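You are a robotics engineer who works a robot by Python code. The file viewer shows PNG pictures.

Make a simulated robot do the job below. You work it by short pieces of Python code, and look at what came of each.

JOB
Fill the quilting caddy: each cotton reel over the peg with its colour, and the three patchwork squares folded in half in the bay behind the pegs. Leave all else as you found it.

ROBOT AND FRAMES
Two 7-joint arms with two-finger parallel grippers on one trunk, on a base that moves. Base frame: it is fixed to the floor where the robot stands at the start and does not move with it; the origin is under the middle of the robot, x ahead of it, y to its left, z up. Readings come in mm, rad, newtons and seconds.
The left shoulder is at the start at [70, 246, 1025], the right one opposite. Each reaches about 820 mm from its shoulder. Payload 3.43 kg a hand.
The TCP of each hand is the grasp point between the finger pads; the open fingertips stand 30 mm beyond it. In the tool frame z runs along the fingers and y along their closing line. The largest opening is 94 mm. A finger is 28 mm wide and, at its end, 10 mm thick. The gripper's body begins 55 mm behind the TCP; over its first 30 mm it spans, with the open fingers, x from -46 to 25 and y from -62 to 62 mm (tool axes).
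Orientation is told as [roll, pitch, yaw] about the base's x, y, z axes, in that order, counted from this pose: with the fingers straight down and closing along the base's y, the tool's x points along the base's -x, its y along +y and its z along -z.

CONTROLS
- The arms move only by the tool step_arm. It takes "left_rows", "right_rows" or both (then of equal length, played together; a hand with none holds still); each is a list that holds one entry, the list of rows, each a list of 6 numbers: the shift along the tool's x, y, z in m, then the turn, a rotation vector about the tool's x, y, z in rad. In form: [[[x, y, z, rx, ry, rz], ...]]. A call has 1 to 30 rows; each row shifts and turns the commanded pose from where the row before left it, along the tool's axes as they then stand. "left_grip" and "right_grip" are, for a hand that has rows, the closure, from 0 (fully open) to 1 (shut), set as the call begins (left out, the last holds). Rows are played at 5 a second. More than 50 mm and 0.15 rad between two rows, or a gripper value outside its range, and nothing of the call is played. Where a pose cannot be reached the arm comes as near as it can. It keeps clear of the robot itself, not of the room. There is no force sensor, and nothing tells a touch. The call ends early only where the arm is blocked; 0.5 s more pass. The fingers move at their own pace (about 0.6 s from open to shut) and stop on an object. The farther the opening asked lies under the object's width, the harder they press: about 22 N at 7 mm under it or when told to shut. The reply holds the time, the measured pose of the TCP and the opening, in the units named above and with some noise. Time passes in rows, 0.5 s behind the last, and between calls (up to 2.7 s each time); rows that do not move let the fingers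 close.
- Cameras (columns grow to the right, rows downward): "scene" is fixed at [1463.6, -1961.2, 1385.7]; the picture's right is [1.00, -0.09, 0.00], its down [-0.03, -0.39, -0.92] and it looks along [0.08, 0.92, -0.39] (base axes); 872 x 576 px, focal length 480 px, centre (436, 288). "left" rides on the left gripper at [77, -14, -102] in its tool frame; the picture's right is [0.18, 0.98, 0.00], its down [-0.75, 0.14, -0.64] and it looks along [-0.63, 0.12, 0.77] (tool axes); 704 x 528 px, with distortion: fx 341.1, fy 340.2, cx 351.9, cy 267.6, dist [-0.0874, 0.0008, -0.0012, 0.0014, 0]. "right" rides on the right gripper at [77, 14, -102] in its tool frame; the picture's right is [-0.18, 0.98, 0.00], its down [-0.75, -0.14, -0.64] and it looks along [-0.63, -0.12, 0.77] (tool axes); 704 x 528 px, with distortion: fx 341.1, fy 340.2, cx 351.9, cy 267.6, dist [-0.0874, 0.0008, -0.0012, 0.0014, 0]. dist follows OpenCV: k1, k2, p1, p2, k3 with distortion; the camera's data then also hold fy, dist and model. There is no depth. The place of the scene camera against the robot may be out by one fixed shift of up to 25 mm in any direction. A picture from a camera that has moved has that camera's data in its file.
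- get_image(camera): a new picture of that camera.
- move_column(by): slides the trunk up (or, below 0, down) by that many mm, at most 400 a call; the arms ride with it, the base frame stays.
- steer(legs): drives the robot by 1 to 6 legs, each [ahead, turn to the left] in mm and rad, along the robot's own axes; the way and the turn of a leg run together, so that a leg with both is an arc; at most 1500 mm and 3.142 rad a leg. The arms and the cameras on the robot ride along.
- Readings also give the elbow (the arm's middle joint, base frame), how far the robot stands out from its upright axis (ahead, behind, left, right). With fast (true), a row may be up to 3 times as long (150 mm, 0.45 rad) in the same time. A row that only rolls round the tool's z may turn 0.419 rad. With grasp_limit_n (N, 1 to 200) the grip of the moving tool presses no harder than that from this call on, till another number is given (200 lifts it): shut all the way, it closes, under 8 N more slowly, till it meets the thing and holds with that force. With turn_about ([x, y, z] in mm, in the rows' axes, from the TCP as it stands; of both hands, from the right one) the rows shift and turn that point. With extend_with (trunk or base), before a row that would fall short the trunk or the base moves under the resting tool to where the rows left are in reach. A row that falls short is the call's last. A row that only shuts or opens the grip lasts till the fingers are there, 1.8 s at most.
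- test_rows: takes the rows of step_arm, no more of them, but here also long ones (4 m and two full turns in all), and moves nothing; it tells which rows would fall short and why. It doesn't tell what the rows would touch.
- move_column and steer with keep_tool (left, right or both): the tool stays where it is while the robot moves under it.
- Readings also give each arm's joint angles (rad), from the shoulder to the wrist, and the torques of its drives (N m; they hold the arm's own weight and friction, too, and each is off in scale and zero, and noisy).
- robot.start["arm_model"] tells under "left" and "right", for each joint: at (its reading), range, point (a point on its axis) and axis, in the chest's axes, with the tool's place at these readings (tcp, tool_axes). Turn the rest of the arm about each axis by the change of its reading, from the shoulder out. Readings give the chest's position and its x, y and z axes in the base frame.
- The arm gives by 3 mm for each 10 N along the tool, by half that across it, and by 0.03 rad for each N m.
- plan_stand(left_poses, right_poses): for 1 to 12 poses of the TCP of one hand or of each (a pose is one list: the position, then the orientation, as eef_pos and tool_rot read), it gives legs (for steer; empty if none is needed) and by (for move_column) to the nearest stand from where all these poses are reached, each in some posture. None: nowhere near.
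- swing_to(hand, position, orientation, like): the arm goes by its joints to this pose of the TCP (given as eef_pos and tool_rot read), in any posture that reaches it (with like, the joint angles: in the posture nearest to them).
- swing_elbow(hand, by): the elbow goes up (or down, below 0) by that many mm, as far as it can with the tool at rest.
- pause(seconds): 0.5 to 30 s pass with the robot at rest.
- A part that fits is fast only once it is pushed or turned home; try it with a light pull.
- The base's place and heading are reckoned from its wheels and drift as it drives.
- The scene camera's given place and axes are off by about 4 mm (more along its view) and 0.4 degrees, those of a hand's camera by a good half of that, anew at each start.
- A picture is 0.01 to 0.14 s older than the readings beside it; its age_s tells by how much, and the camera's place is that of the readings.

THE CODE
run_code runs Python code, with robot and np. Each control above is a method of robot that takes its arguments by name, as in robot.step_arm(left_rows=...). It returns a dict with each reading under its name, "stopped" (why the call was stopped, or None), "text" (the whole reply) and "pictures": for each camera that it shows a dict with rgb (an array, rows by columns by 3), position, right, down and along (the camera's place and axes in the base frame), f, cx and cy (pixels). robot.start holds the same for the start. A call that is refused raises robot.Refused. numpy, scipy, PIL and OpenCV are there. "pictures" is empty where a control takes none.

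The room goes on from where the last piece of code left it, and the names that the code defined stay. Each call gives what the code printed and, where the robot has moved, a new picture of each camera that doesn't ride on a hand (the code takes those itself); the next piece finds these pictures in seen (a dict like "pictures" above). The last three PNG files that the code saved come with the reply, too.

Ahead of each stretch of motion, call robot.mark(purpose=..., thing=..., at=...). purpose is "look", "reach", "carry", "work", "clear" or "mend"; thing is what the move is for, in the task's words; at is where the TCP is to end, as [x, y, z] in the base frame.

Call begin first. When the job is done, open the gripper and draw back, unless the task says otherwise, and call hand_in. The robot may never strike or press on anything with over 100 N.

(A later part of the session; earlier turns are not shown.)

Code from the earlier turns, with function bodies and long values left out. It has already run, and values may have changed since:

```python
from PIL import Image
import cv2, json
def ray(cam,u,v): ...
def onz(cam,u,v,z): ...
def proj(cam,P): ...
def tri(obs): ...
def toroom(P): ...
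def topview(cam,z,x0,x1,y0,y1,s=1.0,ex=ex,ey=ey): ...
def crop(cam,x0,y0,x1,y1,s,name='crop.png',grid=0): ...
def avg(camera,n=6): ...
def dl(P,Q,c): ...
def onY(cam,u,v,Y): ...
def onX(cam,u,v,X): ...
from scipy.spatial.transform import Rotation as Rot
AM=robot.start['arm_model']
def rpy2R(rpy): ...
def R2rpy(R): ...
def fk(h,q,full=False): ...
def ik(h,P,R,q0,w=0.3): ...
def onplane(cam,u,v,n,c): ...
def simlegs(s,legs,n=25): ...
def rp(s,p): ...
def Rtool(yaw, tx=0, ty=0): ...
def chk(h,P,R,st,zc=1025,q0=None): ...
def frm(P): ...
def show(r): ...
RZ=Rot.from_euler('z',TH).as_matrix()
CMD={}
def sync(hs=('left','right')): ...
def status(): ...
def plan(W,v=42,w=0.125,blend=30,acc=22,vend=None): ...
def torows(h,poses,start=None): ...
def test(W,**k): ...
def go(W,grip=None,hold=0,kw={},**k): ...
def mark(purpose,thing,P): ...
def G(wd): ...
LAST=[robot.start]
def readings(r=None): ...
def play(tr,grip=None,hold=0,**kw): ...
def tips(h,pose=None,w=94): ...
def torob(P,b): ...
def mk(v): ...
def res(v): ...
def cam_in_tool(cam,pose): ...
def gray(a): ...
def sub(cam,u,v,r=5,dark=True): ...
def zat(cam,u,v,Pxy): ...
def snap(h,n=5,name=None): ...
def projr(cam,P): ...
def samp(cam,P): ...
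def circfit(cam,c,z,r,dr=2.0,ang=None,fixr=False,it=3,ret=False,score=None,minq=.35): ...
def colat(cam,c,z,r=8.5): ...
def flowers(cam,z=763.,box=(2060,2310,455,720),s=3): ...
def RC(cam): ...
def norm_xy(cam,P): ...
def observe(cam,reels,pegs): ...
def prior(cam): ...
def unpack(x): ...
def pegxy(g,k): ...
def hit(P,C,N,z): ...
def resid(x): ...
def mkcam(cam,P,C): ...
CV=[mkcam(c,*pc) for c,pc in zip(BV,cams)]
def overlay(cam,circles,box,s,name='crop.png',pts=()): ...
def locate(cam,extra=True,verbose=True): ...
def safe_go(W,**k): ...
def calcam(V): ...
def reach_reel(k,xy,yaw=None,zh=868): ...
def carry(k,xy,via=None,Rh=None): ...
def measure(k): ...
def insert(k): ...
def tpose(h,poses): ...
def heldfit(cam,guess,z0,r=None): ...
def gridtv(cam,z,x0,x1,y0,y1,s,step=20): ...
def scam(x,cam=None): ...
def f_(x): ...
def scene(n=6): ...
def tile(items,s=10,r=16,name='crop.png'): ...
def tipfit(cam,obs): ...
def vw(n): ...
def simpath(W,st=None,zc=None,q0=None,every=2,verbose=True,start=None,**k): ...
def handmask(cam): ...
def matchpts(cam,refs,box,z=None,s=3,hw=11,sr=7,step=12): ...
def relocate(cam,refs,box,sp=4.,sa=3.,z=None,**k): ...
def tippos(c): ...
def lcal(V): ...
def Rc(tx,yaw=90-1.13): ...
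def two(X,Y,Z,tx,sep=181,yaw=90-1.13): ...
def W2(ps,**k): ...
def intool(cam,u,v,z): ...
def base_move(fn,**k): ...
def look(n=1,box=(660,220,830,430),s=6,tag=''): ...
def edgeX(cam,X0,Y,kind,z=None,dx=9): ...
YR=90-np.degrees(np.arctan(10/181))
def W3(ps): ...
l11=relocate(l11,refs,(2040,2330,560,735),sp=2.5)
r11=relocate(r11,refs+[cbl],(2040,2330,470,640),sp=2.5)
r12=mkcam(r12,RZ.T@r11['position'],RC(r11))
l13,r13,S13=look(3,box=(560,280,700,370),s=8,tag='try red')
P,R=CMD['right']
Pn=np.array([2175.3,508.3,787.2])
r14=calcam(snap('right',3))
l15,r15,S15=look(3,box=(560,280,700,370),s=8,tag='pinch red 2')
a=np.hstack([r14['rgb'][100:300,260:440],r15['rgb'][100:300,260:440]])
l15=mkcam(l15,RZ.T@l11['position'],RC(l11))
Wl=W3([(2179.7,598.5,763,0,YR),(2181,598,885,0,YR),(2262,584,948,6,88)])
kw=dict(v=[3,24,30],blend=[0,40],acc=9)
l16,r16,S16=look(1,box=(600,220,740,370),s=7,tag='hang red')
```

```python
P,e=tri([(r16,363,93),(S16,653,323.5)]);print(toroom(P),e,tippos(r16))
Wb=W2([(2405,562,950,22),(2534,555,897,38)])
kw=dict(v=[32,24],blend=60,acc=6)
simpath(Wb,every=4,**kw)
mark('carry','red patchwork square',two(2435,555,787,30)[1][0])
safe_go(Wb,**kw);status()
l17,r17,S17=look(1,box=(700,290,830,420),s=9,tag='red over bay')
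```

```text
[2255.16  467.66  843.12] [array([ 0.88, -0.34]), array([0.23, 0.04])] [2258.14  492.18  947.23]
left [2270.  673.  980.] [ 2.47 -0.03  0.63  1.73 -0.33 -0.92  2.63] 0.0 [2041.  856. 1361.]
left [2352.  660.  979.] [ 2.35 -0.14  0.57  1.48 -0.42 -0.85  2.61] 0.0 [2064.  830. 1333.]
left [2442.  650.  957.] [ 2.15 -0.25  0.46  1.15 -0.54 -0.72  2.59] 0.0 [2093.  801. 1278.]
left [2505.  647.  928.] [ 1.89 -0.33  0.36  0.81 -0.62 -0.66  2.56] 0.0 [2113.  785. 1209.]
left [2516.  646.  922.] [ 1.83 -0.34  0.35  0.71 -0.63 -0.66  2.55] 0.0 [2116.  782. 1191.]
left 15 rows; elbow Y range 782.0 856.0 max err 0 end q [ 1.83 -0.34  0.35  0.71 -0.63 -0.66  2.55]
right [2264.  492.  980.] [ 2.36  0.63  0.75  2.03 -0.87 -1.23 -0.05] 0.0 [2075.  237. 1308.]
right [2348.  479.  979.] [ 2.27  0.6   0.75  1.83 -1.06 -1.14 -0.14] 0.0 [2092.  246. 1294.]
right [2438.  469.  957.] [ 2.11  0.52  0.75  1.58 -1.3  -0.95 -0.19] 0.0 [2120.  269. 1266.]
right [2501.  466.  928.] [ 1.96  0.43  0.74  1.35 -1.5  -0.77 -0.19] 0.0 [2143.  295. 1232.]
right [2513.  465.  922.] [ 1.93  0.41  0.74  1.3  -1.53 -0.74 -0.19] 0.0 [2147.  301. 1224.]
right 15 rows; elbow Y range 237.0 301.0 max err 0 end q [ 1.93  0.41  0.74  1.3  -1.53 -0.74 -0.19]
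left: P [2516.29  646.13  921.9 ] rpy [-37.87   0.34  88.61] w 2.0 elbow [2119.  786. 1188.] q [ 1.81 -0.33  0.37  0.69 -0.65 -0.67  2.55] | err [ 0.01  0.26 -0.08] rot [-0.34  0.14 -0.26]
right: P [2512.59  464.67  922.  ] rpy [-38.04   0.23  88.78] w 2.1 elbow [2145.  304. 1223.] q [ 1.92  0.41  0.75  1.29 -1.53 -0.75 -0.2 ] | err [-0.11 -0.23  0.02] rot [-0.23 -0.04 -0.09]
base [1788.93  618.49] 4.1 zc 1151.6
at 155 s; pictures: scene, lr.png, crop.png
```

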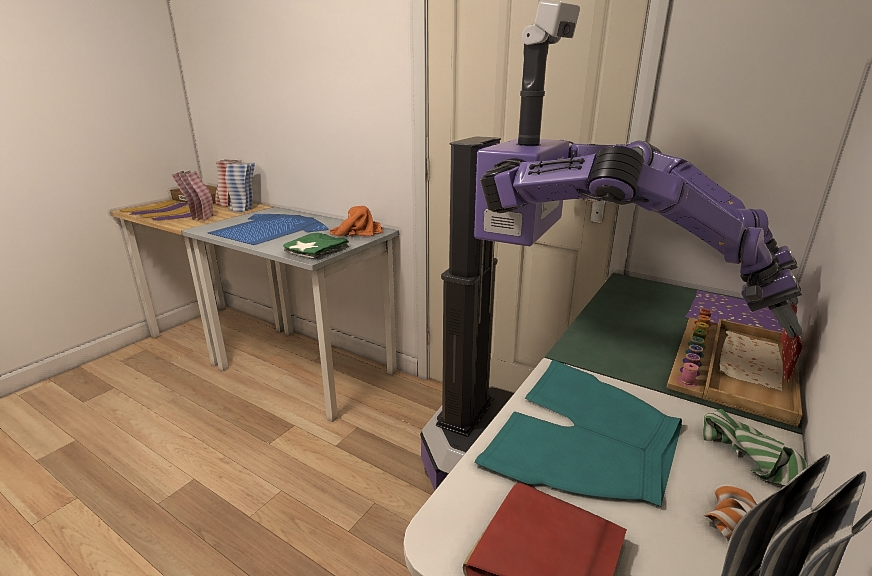

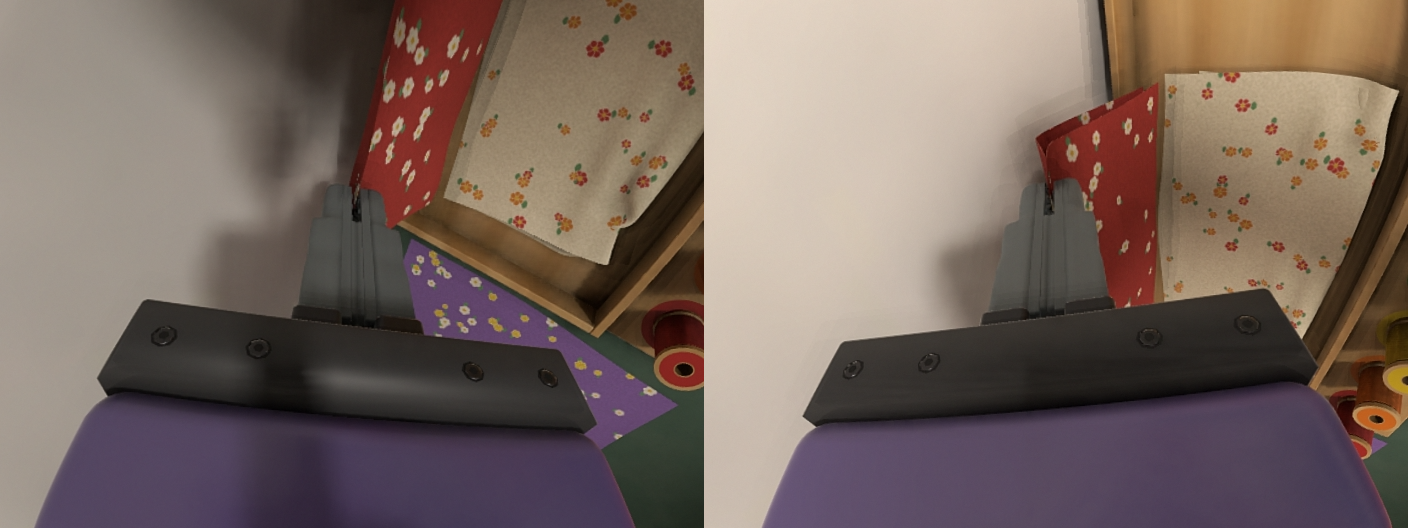

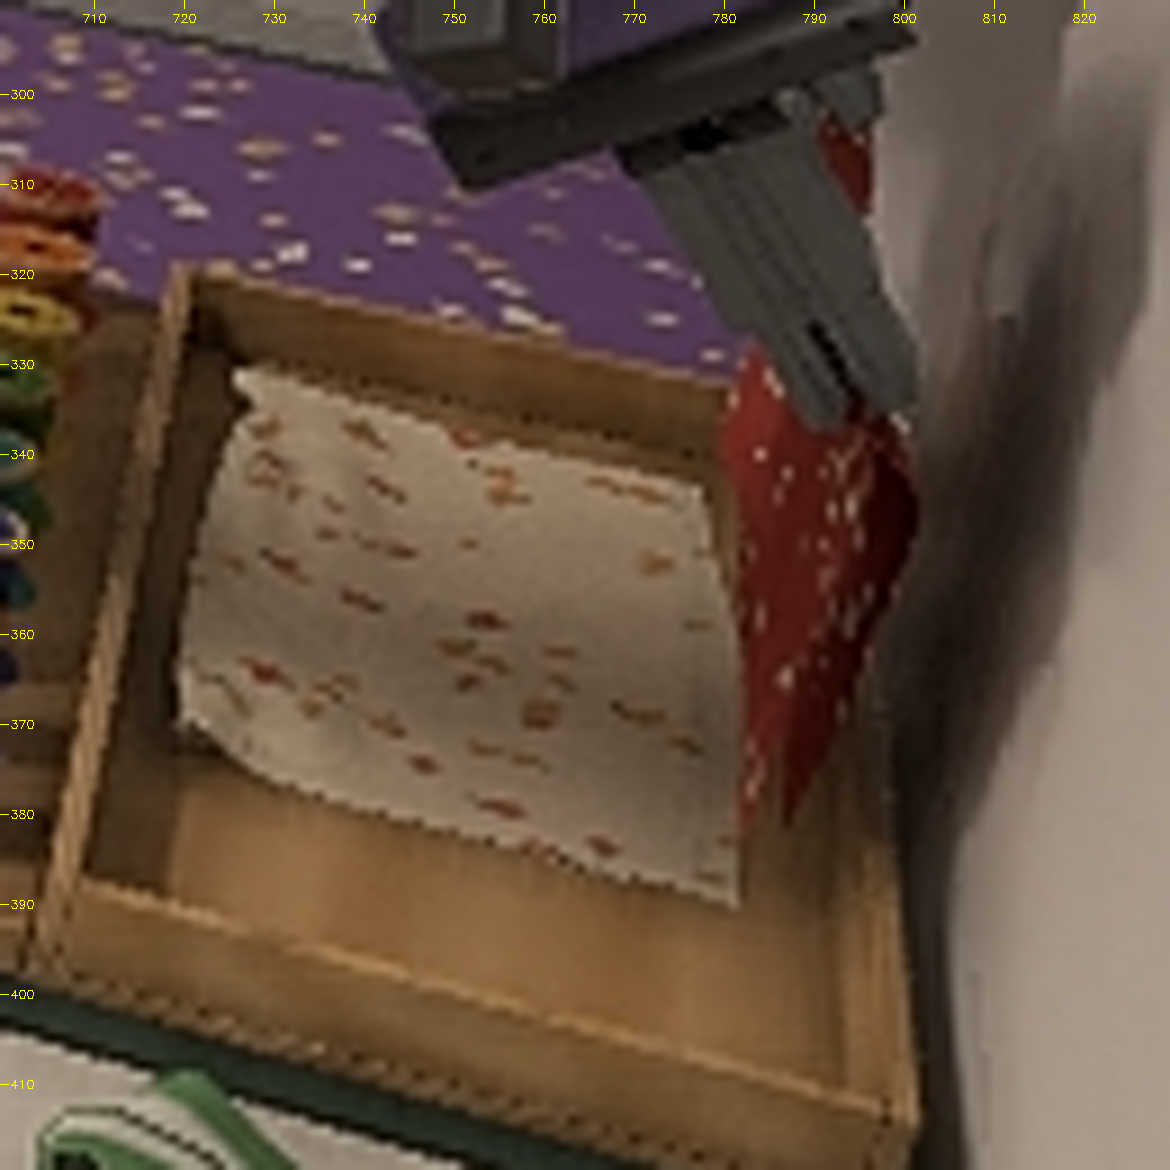

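```python
Wc=W2([(2546,555,879,39),(2530,555,865,38),(2502,555,853,36),(2472,555,835,33),(2449,555,815,30),(2437,555,799,29),(2435,555,787,28)])
kw=dict(v=[10,11,12,12,11,9,7],blend=[5,12,14,12,8,5],acc=5)
simpath(Wc,every=4,**kw)
mark('work','red patchwork square (lay it folded in the bay)',Wc['right'][-1][0])
safe_go(Wc,**kw);status()
l18,r18,S18=look(1,box=(700,290,830,420),s=9,tag='red laid')
a=np.hstack([l18['rgb'][0:300,160:460],r18['rgb'][0:300,160:460]]);Image.fromarray(cv2.resize(np.clip(a*1.4,0,255).astype(np.uint8),None,fx=3,fy=3,interpolation=cv2.INTER_CUBIC)).save('c2.png')
```

```text
left [2521.  646.  915.] [ 1.78 -0.34  0.36  0.66 -0.66 -0.67  2.55] 0.0 [2117.  782. 1180.]
left [2506.  646.  887.] [ 1.79 -0.35  0.31  0.75 -0.69 -0.59  2.61] 0.0 [2116.  780. 1181.]
left [2465.  646.  866.] [ 1.9  -0.38  0.28  0.99 -0.7  -0.5   2.69] 0.0 [2110.  774. 1211.]
left [2433.  646.  840.] [ 1.91 -0.38  0.29  1.09 -0.71 -0.48  2.73] 0.0 [2108.  773. 1214.]
left [2422.  646.  815.] [ 1.86 -0.38  0.29  1.09 -0.75 -0.48  2.75] 0.0 [2112.  774. 1201.]
left 17 rows; elbow Y range 772.0 782.0 max err 0 end q [ 1.86 -0.38  0.29  1.09 -0.75 -0.48  2.75]
right [2517.  465.  915.] [ 1.89  0.4   0.74  1.27 -1.55 -0.73 -0.18] 0.0 [2150.  304. 1219.]
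right [2502.  465.  887.] [ 1.87  0.4   0.71  1.32 -1.63 -0.7  -0.1 ] 0.0 [2151.  303. 1212.]
right [2461.  465.  866.] [ 1.91  0.44  0.68  1.47 -1.67 -0.73  0.  ] 0.0 [2146.  291. 1219.]
right [2429.  465.  840.] [ 1.89  0.45  0.66  1.54 -1.67 -0.73  0.04] 0.0 [2145.  286. 1214.]
right [2418.  465.  815.] [ 1.85  0.45  0.65  1.53 -1.69 -0.72  0.05] 0.0 [2149.  289. 1203.]
right 17 rows; elbow Y range 286.0 308.0 max err 0 end q [ 1.85  0.45  0.65  1.53 -1.69 -0.72  0.05]
left: P [2422.28  646.25  816.5 ] rpy [-27.9    0.17  88.84] w 2.0 elbow [2111.  772. 1202.] q [ 1.87 -0.39  0.28  1.08 -0.7  -0.48  2.72] | err [0.38 0.48 1.51] rot [-0.17  0.1  -0.03]
right: P [2418.71  465.14  814.5 ] rpy [-28.13  -0.06  88.84] w 2.1 elbow [2145.  292. 1201.] q [ 1.85  0.45  0.65  1.53 -1.69 -0.71  0.04] | err [ 0.38  0.33 -0.49] rot [ 0.05 -0.13 -0.03]
base [1788.93  618.49] 4.1 zc 1151.2
at 159 s; pictures: scene, lr.png, crop.png, c2.png
```

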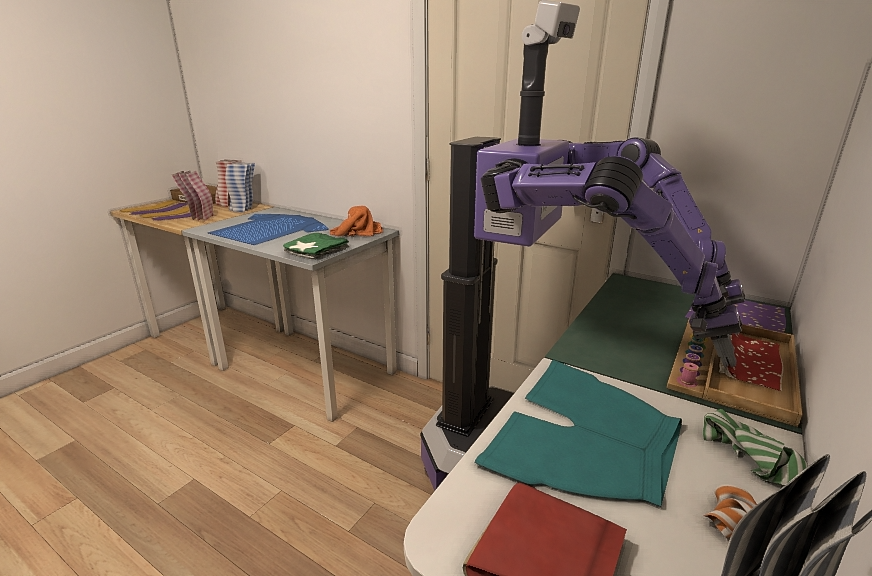

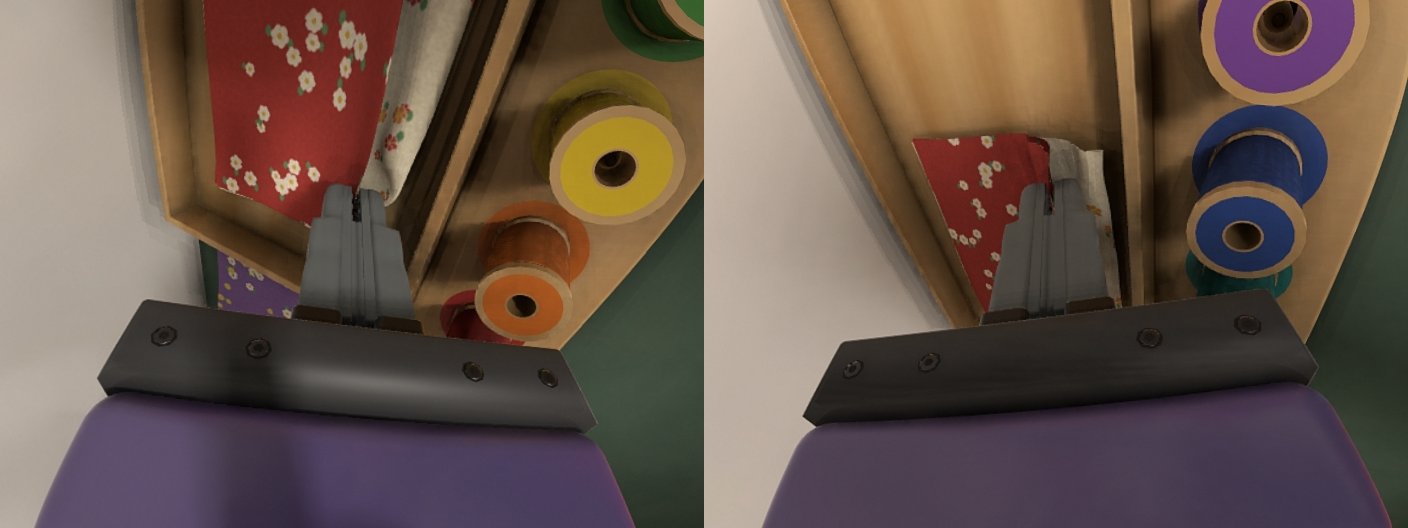

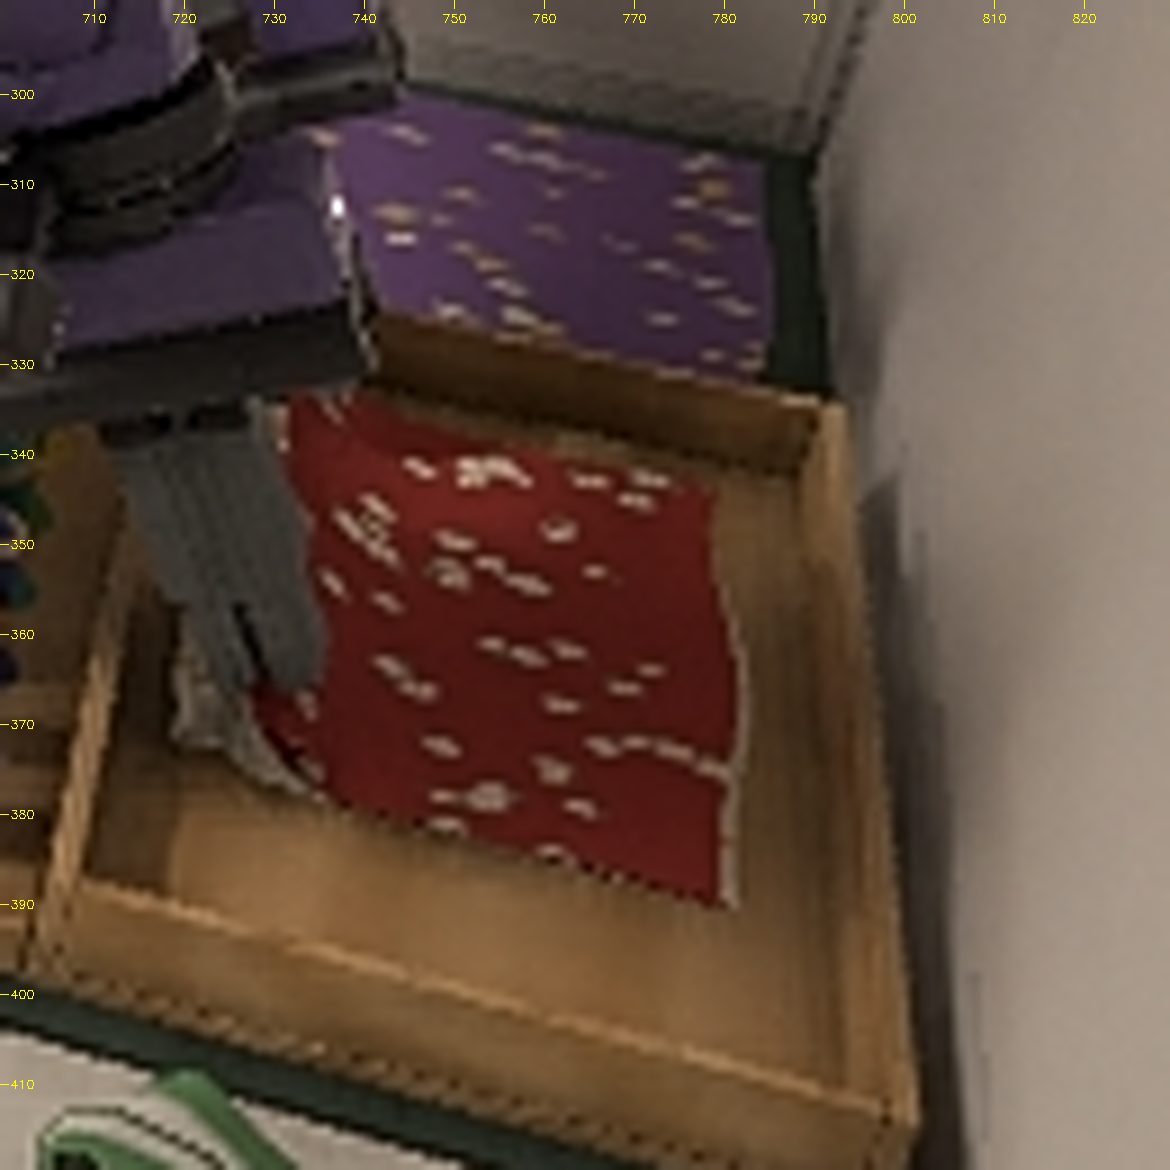

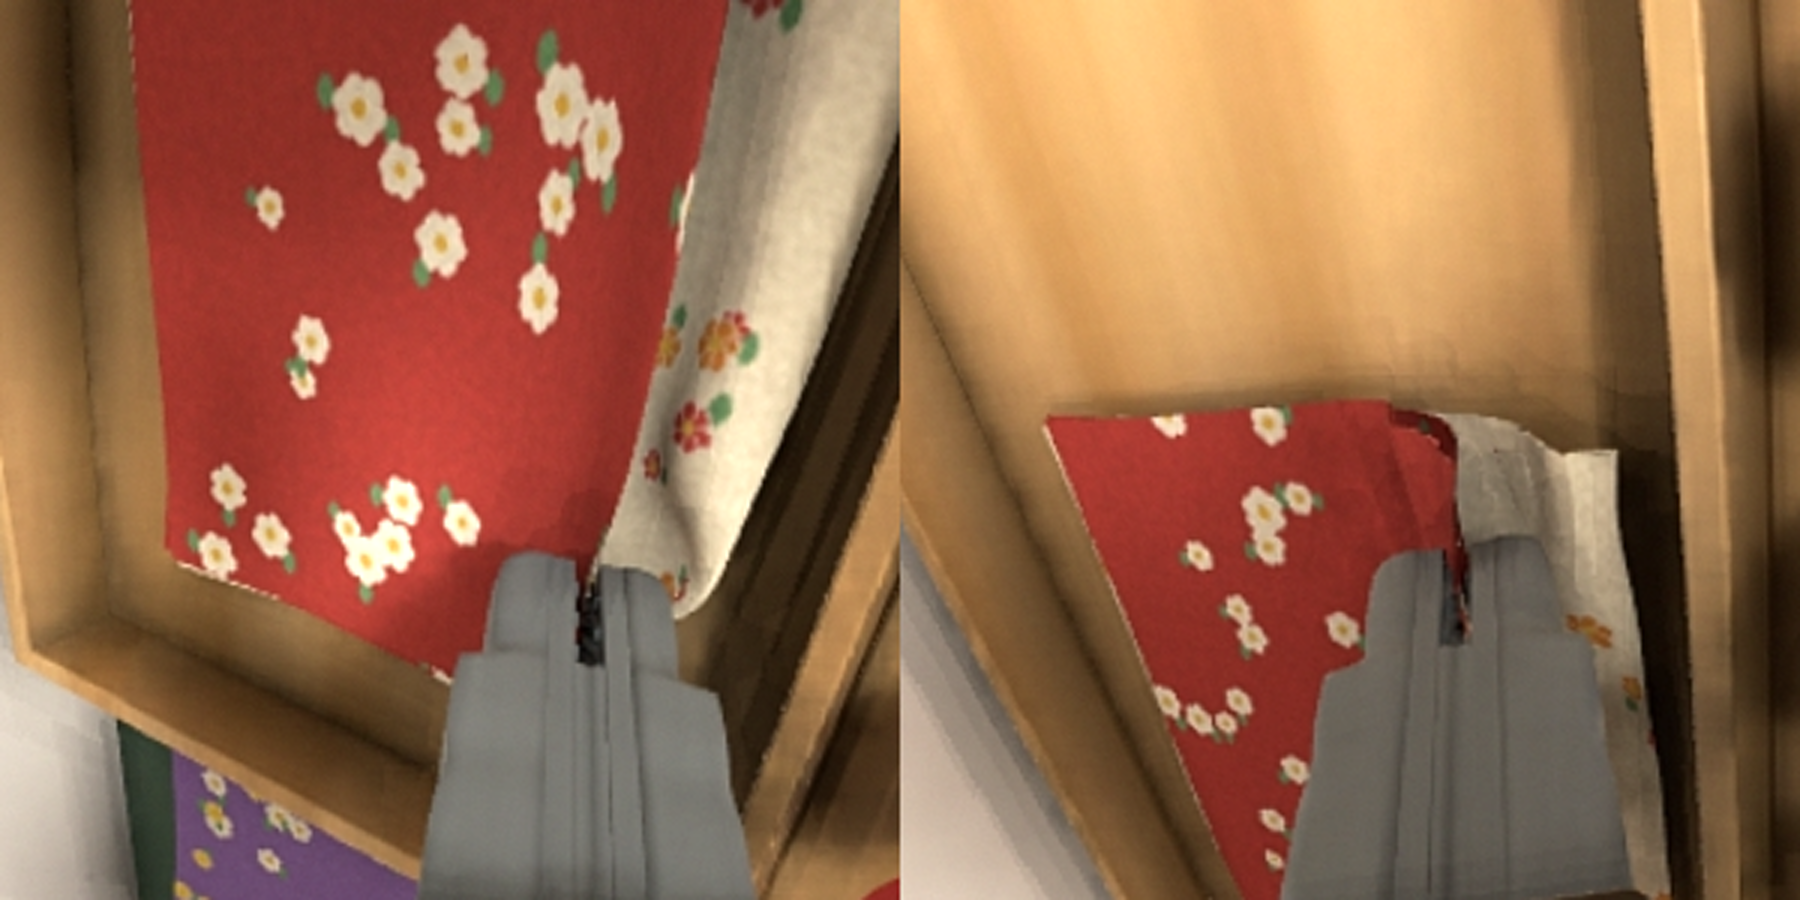

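```python
mark('clear','red patchwork square',two(2400,555,856,20)[1][0])
play({'left':[CMD['left']],'right':[CMD['right']]},grip={'left':G(14),'right':G(14)})
We=W2([(2420,555,813,27),(2400,555,856,20)])
safe_go(We,v=[12,22],blend=10,acc=8);status()
l19,r19,S19=look(4,box=(700,290,830,420),s=9,tag='red withdrawn')
A=gridtv(l19,774,2380,2580,520,720,4);B=gridtv(r19,774,2380,2580,400,600,4)
Image.fromarray(np.clip(np.hstack([A,B])*1.3,0,255).astype(np.uint8)).save('tv.png')
```

```text
left: P [2392.57  644.59  886.  ] rpy [-20.     0.06  88.84] w 14.2 elbow [2098.  797. 1258.] q [ 2.07 -0.27  0.46  1.24 -0.54 -0.7   2.62] | err [ 1.63 -1.1   0.21] rot [-0.06  0.   -0.03]
right: P [2387.71  464.51  886.4 ] rpy [-20.05   0.17  88.9 ] w 13.9 elbow [2125.  270. 1246.] q [ 2.04  0.53  0.69  1.67 -1.31 -0.9  -0.17] | err [ 0.34 -0.22  0.61] rot [-0.17 -0.05  0.03]
base [1788.93  618.49] 4.1 zc 1151.3
at 162 s; pictures: scene, lr.png, crop.png, tv.png
```

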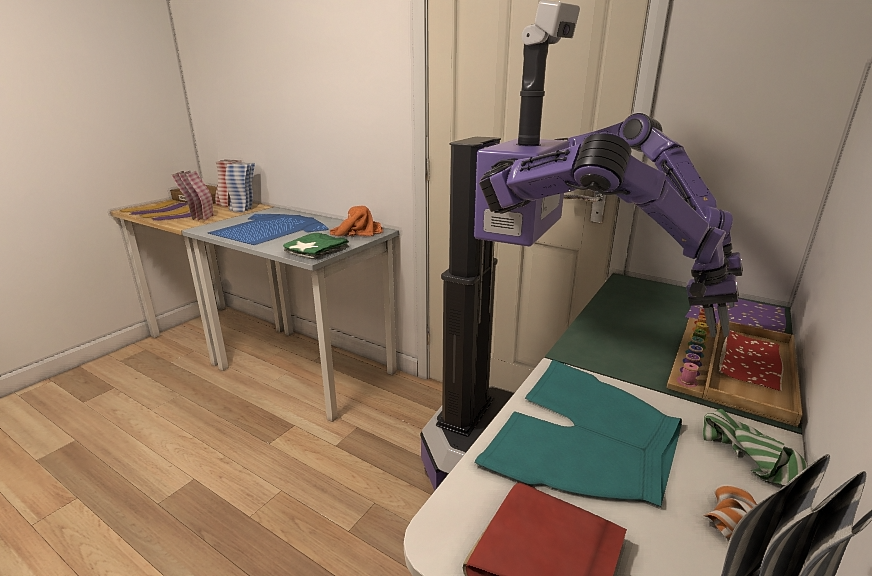

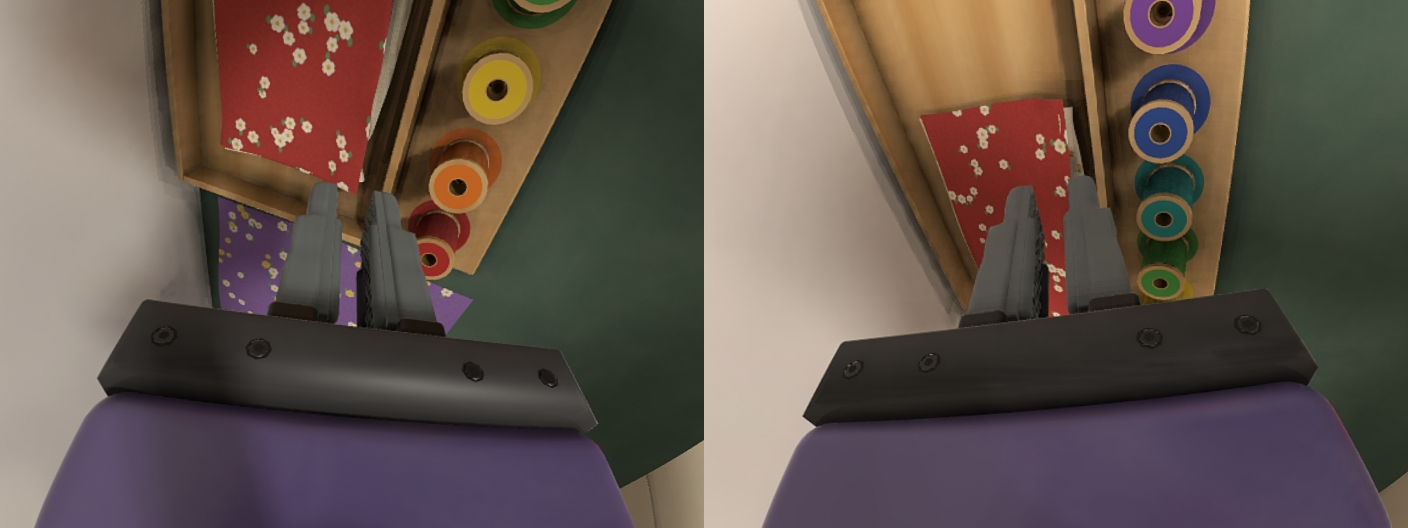

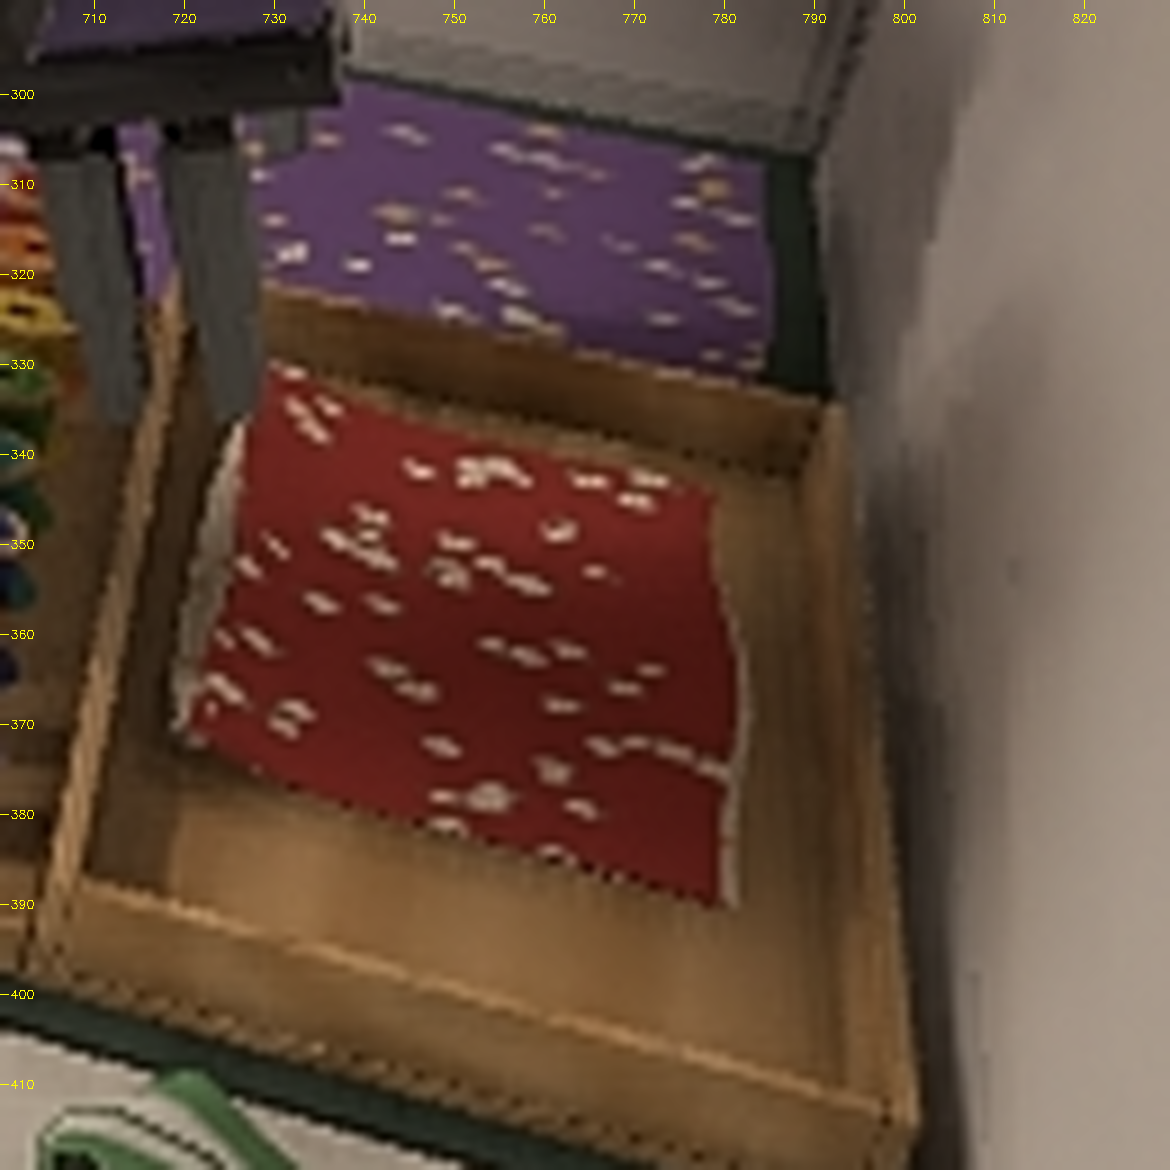

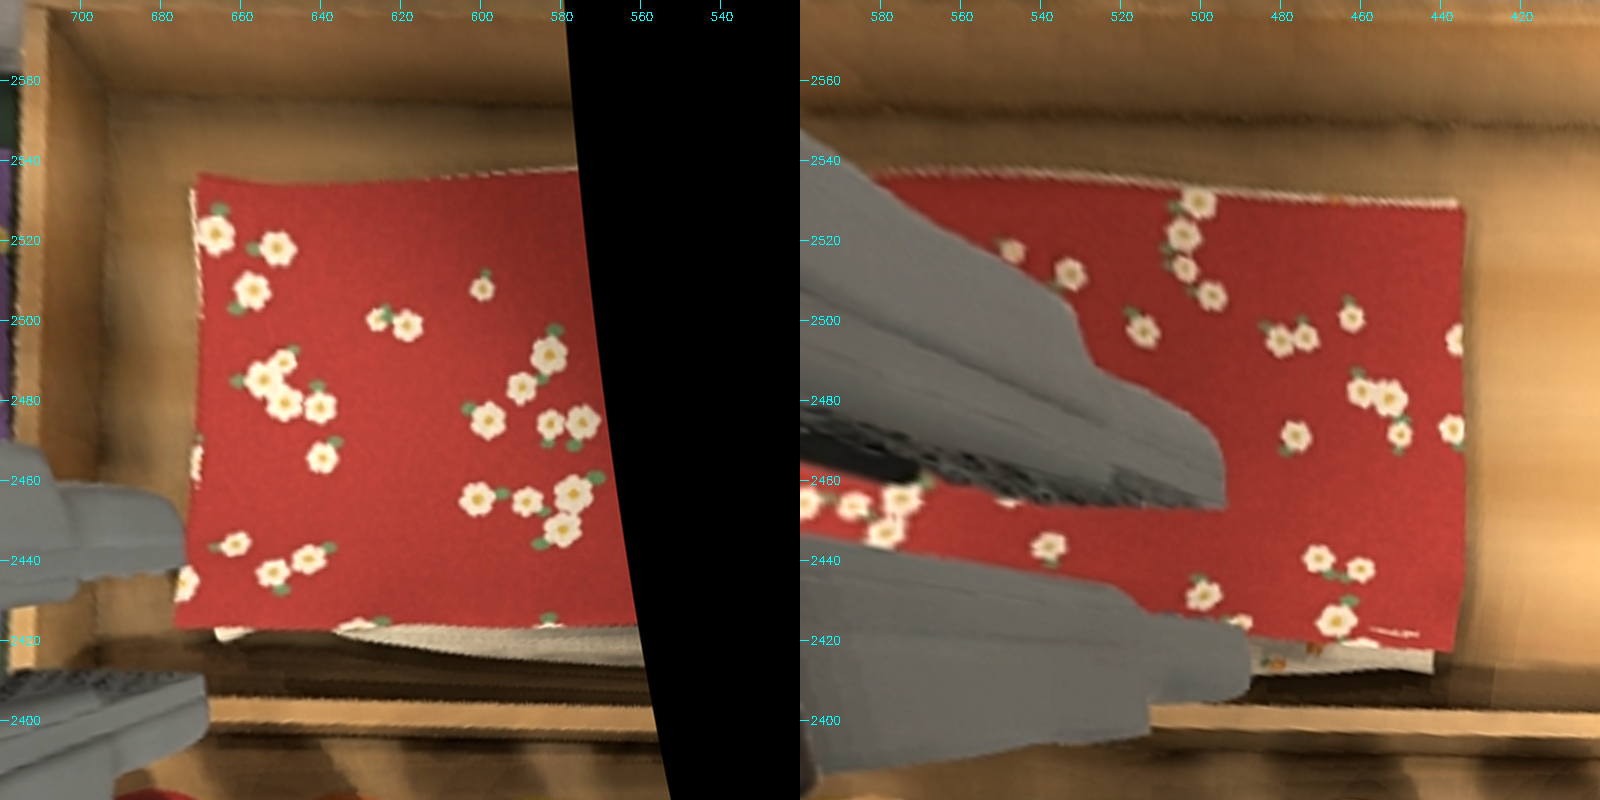

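```python
import inspect
status()
```

```text
left: P [2392.57  644.59  886.  ] rpy [-20.     0.06  88.84] w 14.2 elbow [2098.  797. 1258.] q [ 2.07 -0.27  0.46  1.24 -0.54 -0.7   2.62] | err [ 1.63 -1.1   0.21] rot [-0.06  0.   -0.03]
right: P [2387.71  464.51  886.4 ] rpy [-20.05   0.17  88.9 ] w 13.9 elbow [2125.  270. 1246.] q [ 2.04  0.53  0.69  1.67 -1.31 -0.9  -0.17] | err [ 0.34 -0.22  0.61] rot [-0.17 -0.05  0.03]
base [1788.93  618.49] 4.1 zc 1151.3
at 162 s; pictures: none, as the robot has not moved
```

```python
cams=look(1)
```

```text
at 162 s; pictures: lr.png, crop.png
```

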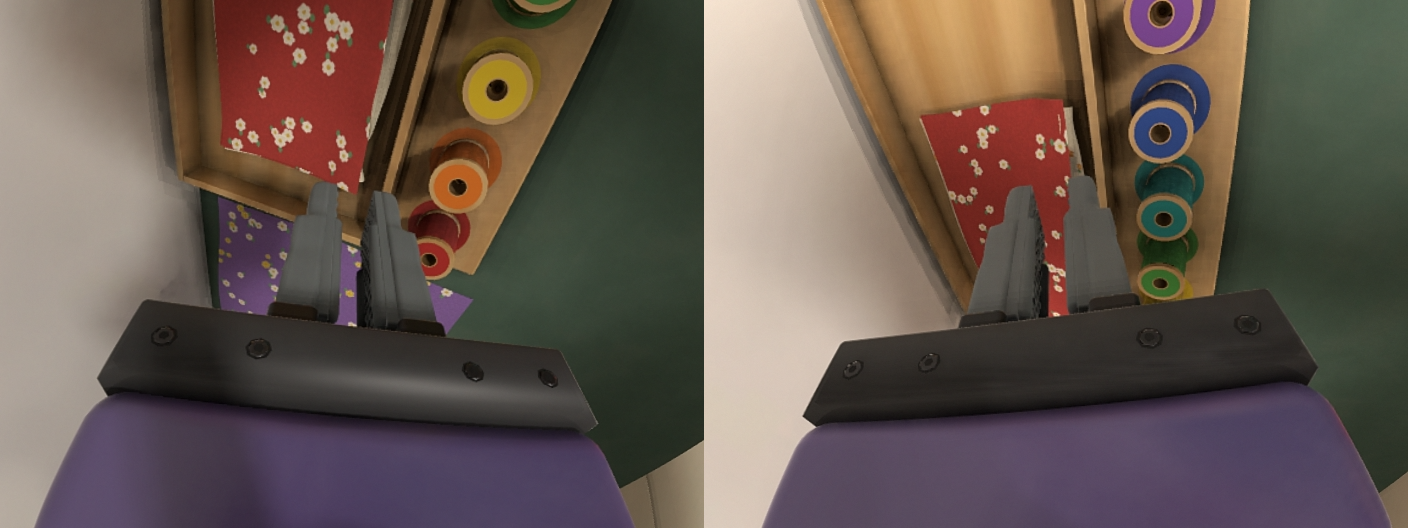

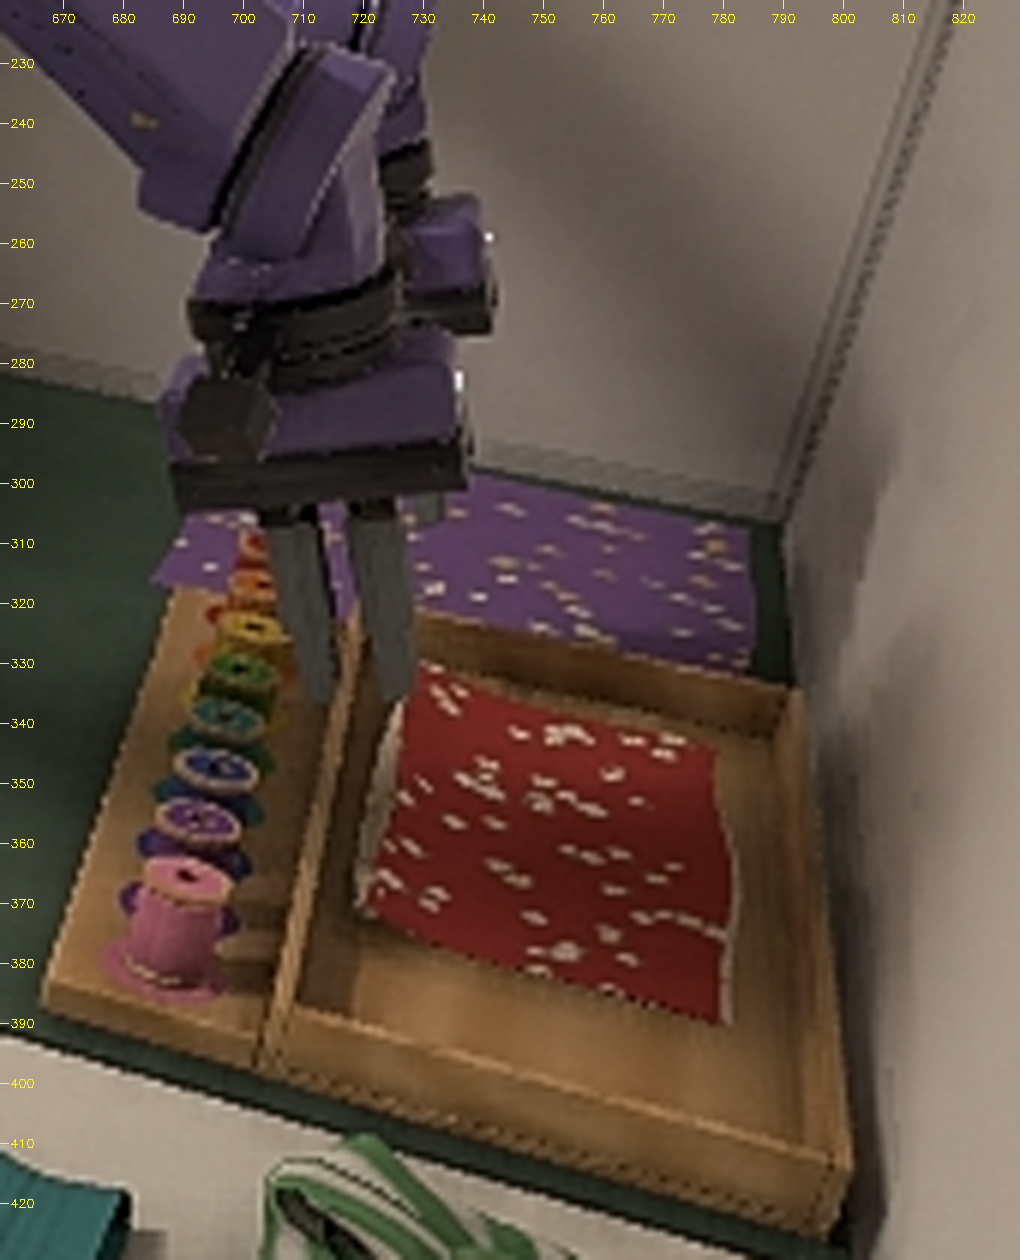

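```python
S=cams[2]
Image.fromarray(S['rgb']).resize((1744,1152),Image.LANCZOS).save('full.png')
print(LAST[0]['text'])
print(AM['left'].keys(), AM['left']['range'], AM['right']['range'])
```

```text
time: 161.6
left_eef_pos: [2297.1, -929.1, 886.0]
left_tool_rot: [-0.349, 0.001, 0.903]
left_gripper_width: 14.2
left_joint angles: [2.073, -0.271, 0.461, 1.239, -0.536, -0.705, 2.625]
left_joint torques: [18.44, 3.33, 1.46, -7.86, -0.18, 0.0, 0.24]
left_elbow: [2154.4, -630.1, 1258.0]
right_eef_pos: [2184.6, -1069.8, 886.4]
right_tool_rot: [-0.35, 0.003, 0.904]
right_gripper_width: 13.9
right_joint angles: [2.042, 0.534, 0.688, 1.67, -1.306, -0.902, -0.168]
right_joint torques: [14.75, -0.24, 4.39, -3.87, -0.19, -0.02, -0.05]
right_elbow: [1857.6, -1066.1, 1246.0]
left joints allow a turn about the tool's z of: [5.934, -0.524]
right joints allow a turn about the tool's z of: [4.712, -2.793]
trunk travel left (down, up): [-730.0, 110.0]
robot x, y, heading: [1799.9, -585.8, -0.576]
stands out: [633.0, 272.0, 313.0, 457.0]
chest position: [1800.2, -583.9, 1151.3]
chest axes: [[0.8381, -0.5455, -0.0001], [0.5455, 0.8381, 0.0002], [0.0, -0.0002, 1.0]]
dict_keys(['at', 'range', 'point', 'axis', 'slides', 'tcp', 'tool_axes']) [[-1.15192, 2.96706], [-0.40143, 2.56563], [-2.56563, 2.56563], [0.03491, 2.51327], [-2.86234, 2.86234], [-2.86234, 2.86234], [-3.00197, 3.00197]] [[-1.15192, 2.96706], [-0.40143, 2.56563], [-2.56563, 2.56563], [0.03491, 2.51327], [-2.86234, 2.86234], [-2.86234, 2.86234], [-3.00197, 3.00197]]
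at 162 s; pictures: full.png
```

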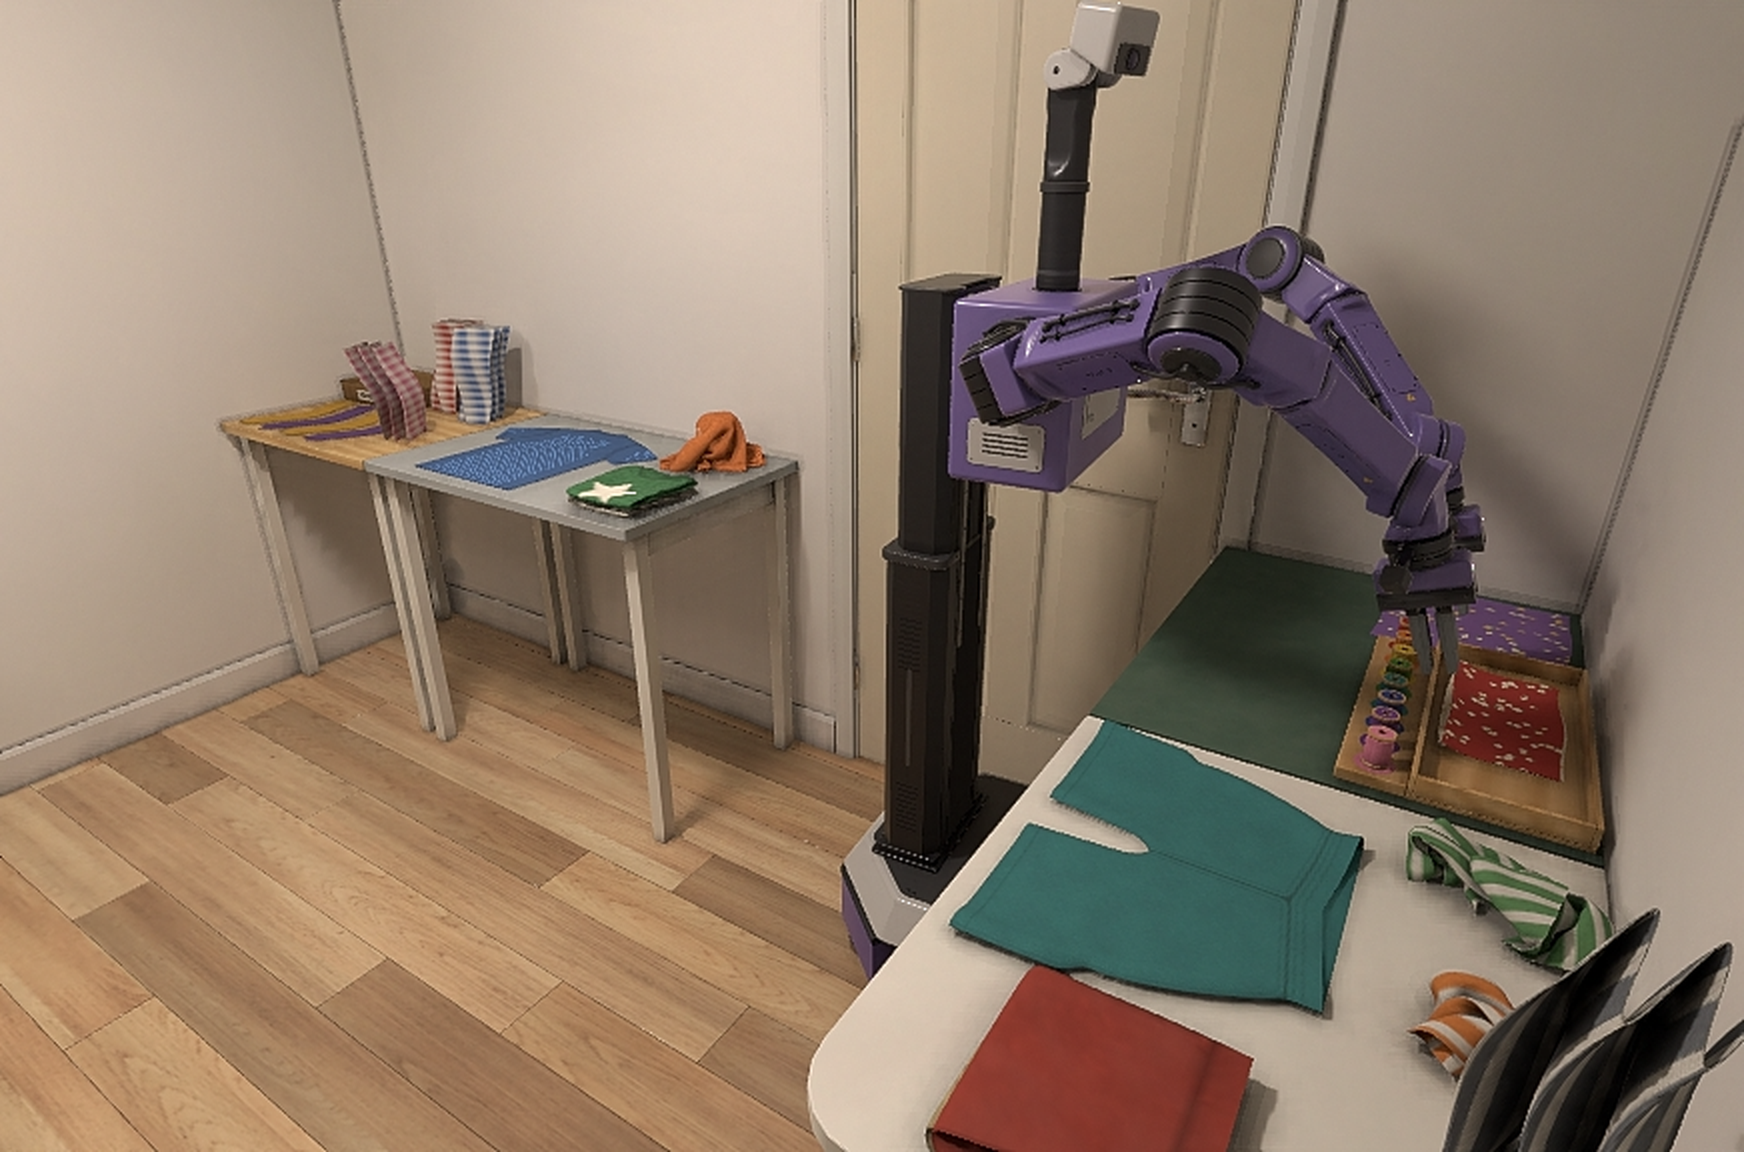

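```python
c0=None
for nm in ['l16','S2','r4','r5','lc','cr','r1']:
    if nm in globals():
        c=globals()[nm]
        try: print(nm,[ (Y,edgeX(c,2312+(Y-742)*.05,Y,'purple'),edgeX(c,2553+(Y-730)*.05,Y,'purple')) for Y in (763,850,944)])
        except Exception as e: print(nm,e)
print('CV0',[ (Y,edgeX(CV[0],2312+(Y-742)*.05,Y,'purple'),edgeX(CV[0],2553+(Y-730)*.05,Y,'purple')) for Y in (763,850,944)])
```

```text
l16 [(763, np.float64(2316.7), np.float64(2557.9)), (850, np.float64(2322.8), np.float64(2567.1)), (944, np.float64(2327.5), np.float64(2567.8))]
S2 [(763, np.float64(2312.1), np.float64(2562.3)), (850, np.float64(2317.9), np.float64(2564.7)), (944, np.float64(2323.0), np.float64(2564.4))]
r4 [(763, np.float64(2314.8), None), (850, np.float64(2321.0), np.float64(2566.6)), (944, np.float64(2326.1), np.float64(2567.0))]
r5 [(763, np.float64(2314.1), np.float64(2555.3)), (850, np.float64(2320.2), np.float64(2565.1)), (944, np.float64(2329.1), np.float64(2566.1))]
lc [(763, np.float64(2308.6), np.float64(2554.8)), (850, np.float64(2318.0), np.float64(2561.5)), (944, np.float64(2323.6), np.float64(2561.3))]
cr [(763, np.float64(2314.2), np.float64(2557.8)), (850, np.float64(2320.2), np.float64(2560.4)), (944, np.float64(2325.7), np.float64(2560.5))]
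r1 [(763, np.float64(2314.4), None), (850, np.float64(2320.7), None), (944, np.float64(2323.4), np.float64(2567.1))]
CV0 [(763, np.float64(2312.8), np.float64(2556.9)), (850, None, np.float64(2565.2)), (944, None, np.float64(2566.3))]
at 162 s; pictures: none, as the robot has not moved
```

```python
o=readings()
def stand(ahead,turn=0):
    b=o['base'];a=b[2]+turn/2
    return np.array([b[0]+ahead*np.cos(a),b[1]+ahead*np.sin(a),b[2]+turn])
def ride(st,dz=0):
    b=o['base'];Rz=Rot.from_euler('z',st[2]-b[2]).as_matrix()
    return {h:(np.r_[st[:2],0]+Rz@(CMD[h][0]-np.r_[b[:2],0])+[0,0,dz],Rz@CMD[h][1]) for h in CMD}
for ahead,turn,zc in [(95,0,1151),(75,0,1110),(75,np.radians(3),1110),(60,np.radians(5),1105),(110,0,1151)]:
    st=stand(ahead,turn);print('=====',ahead,np.degrees(turn),zc,st)
    s0=ride(st,zc-1151)
    Wa=W3([(2450,700,880,8,88),(2440,853,830,0,87),(2440,853,757,0,87)])
    q=simpath(Wa,st=st,zc=zc,start=s0,verbose=False)
    s1={h:Wa[h][-1] for h in Wa}
    Wb=W3([(2440,853,930,0,87),(2450,620,940,12,88.9),(2534,555,900,36,88.9),(2546,555,882,37,88.9),(2502,555,856,34,88.9),(2449,555,818,28,88.9),(2435,555,790,25,88.9)])
    q=simpath(Wb,st=st,zc=zc,start=s1,q0=q,verbose=False)
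```

```text
===== 95 0.0 1151 [1883.69  625.28    0.07]
left 11 rows; elbow Y range 818.0 995.0 max err 0 end q [ 1.86  0.38  0.41  1.25 -0.51 -0.9   2.03]
right 11 rows; elbow Y range 282.0 535.0 max err 0 end q [ 1.33 -0.38  1.17  0.41 -0.95 -1.48 -0.21]
left 19 rows; elbow Y range 775.0 1004.0 max err 10.5 end q [ 2.09 -0.38  0.38  1.49 -0.91 -0.39  2.98]
right 19 rows; elbow Y range 201.0 524.0 max err 0 end q [ 1.61  0.83  1.05  1.91 -1.89 -1.16  0.19]
===== 75 0.0 1110 [1863.74  623.85    0.07]
left 12 rows; elbow Y range 815.0 992.0 max err 0 end q [ 1.91  0.38  0.44  1.2  -0.45 -1.03  2.03]
right 12 rows; elbow Y range 279.0 536.0 max err 3.3 end q [ 1.32 -0.38  1.57  0.37 -1.25 -1.65 -0.19]
left 19 rows; elbow Y range 773.0 997.0 max err 0 end q [ 2.18 -0.38  0.4   1.5  -0.81 -0.43  2.92]
right 19 rows; elbow Y range 189.0 536.0 max err 1.1 end q [ 1.23  0.9   1.62  1.89 -1.82 -1.49  0.05]
===== 75 3.0000000000000004 1110 [1863.57  625.81    0.12]
left 11 rows; elbow Y range 835.0 989.0 max err 0 end q [ 1.86  0.3   0.48  1.11 -0.42 -1.07  2.03]
right 11 rows; elbow Y range 298.0 529.0 max err 0 end q [ 1.53 -0.29  0.92  0.57 -0.62 -1.43 -0.21]
left 19 rows; elbow Y range 788.0 994.0 max err 0 end q [ 2.13 -0.38  0.46  1.42 -0.85 -0.5   2.93]
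right 19 rows; elbow Y range 229.0 524.0 max err 0 end q [ 2.01  0.76  0.69  1.95 -1.74 -0.97  0.19]
===== 60 5.0 1105 [1848.53  625.38    0.16]
left 11 rows; elbow Y range 845.0 979.0 max err 0 end q [ 1.78  0.22  0.53  0.94 -0.37 -1.17  2.01]
right 11 rows; elbow Y range 310.0 534.0 max err 0 end q [ 1.53 -0.26  0.92  0.53 -0.6  -1.46 -0.23]
left 19 rows; elbow Y range 798.0 983.0 max err 0 end q [ 2.07 -0.38  0.5   1.31 -0.8  -0.58  2.85]
right 19 rows; elbow Y range 230.0 528.0 max err 0 end q [ 2.03  0.8   0.68  1.93 -1.71 -0.98  0.15]
===== 110 0.0 1151 [1898.65  626.35    0.07]
left 12 rows; elbow Y range 817.0 1001.0 max err 0 end q [ 1.9   0.39  0.38  1.34 -0.54 -0.86  2.05]
right 12 rows; elbow Y range 281.0 522.0 max err 0 end q [ 1.47 -0.34  0.91  0.64 -0.72 -1.34 -0.17]
left 19 rows; elbow Y range 775.0 1009.0 max err 14.9 end q [ 2.12 -0.38  0.4   1.54 -0.91 -0.38  2.98]
right 19 rows; elbow Y range 232.0 517.0 max err 0 end q [ 1.91  0.68  0.68  1.97 -1.9  -0.94  0.34]
at 162 s; pictures: none, as the robot has not moved
```

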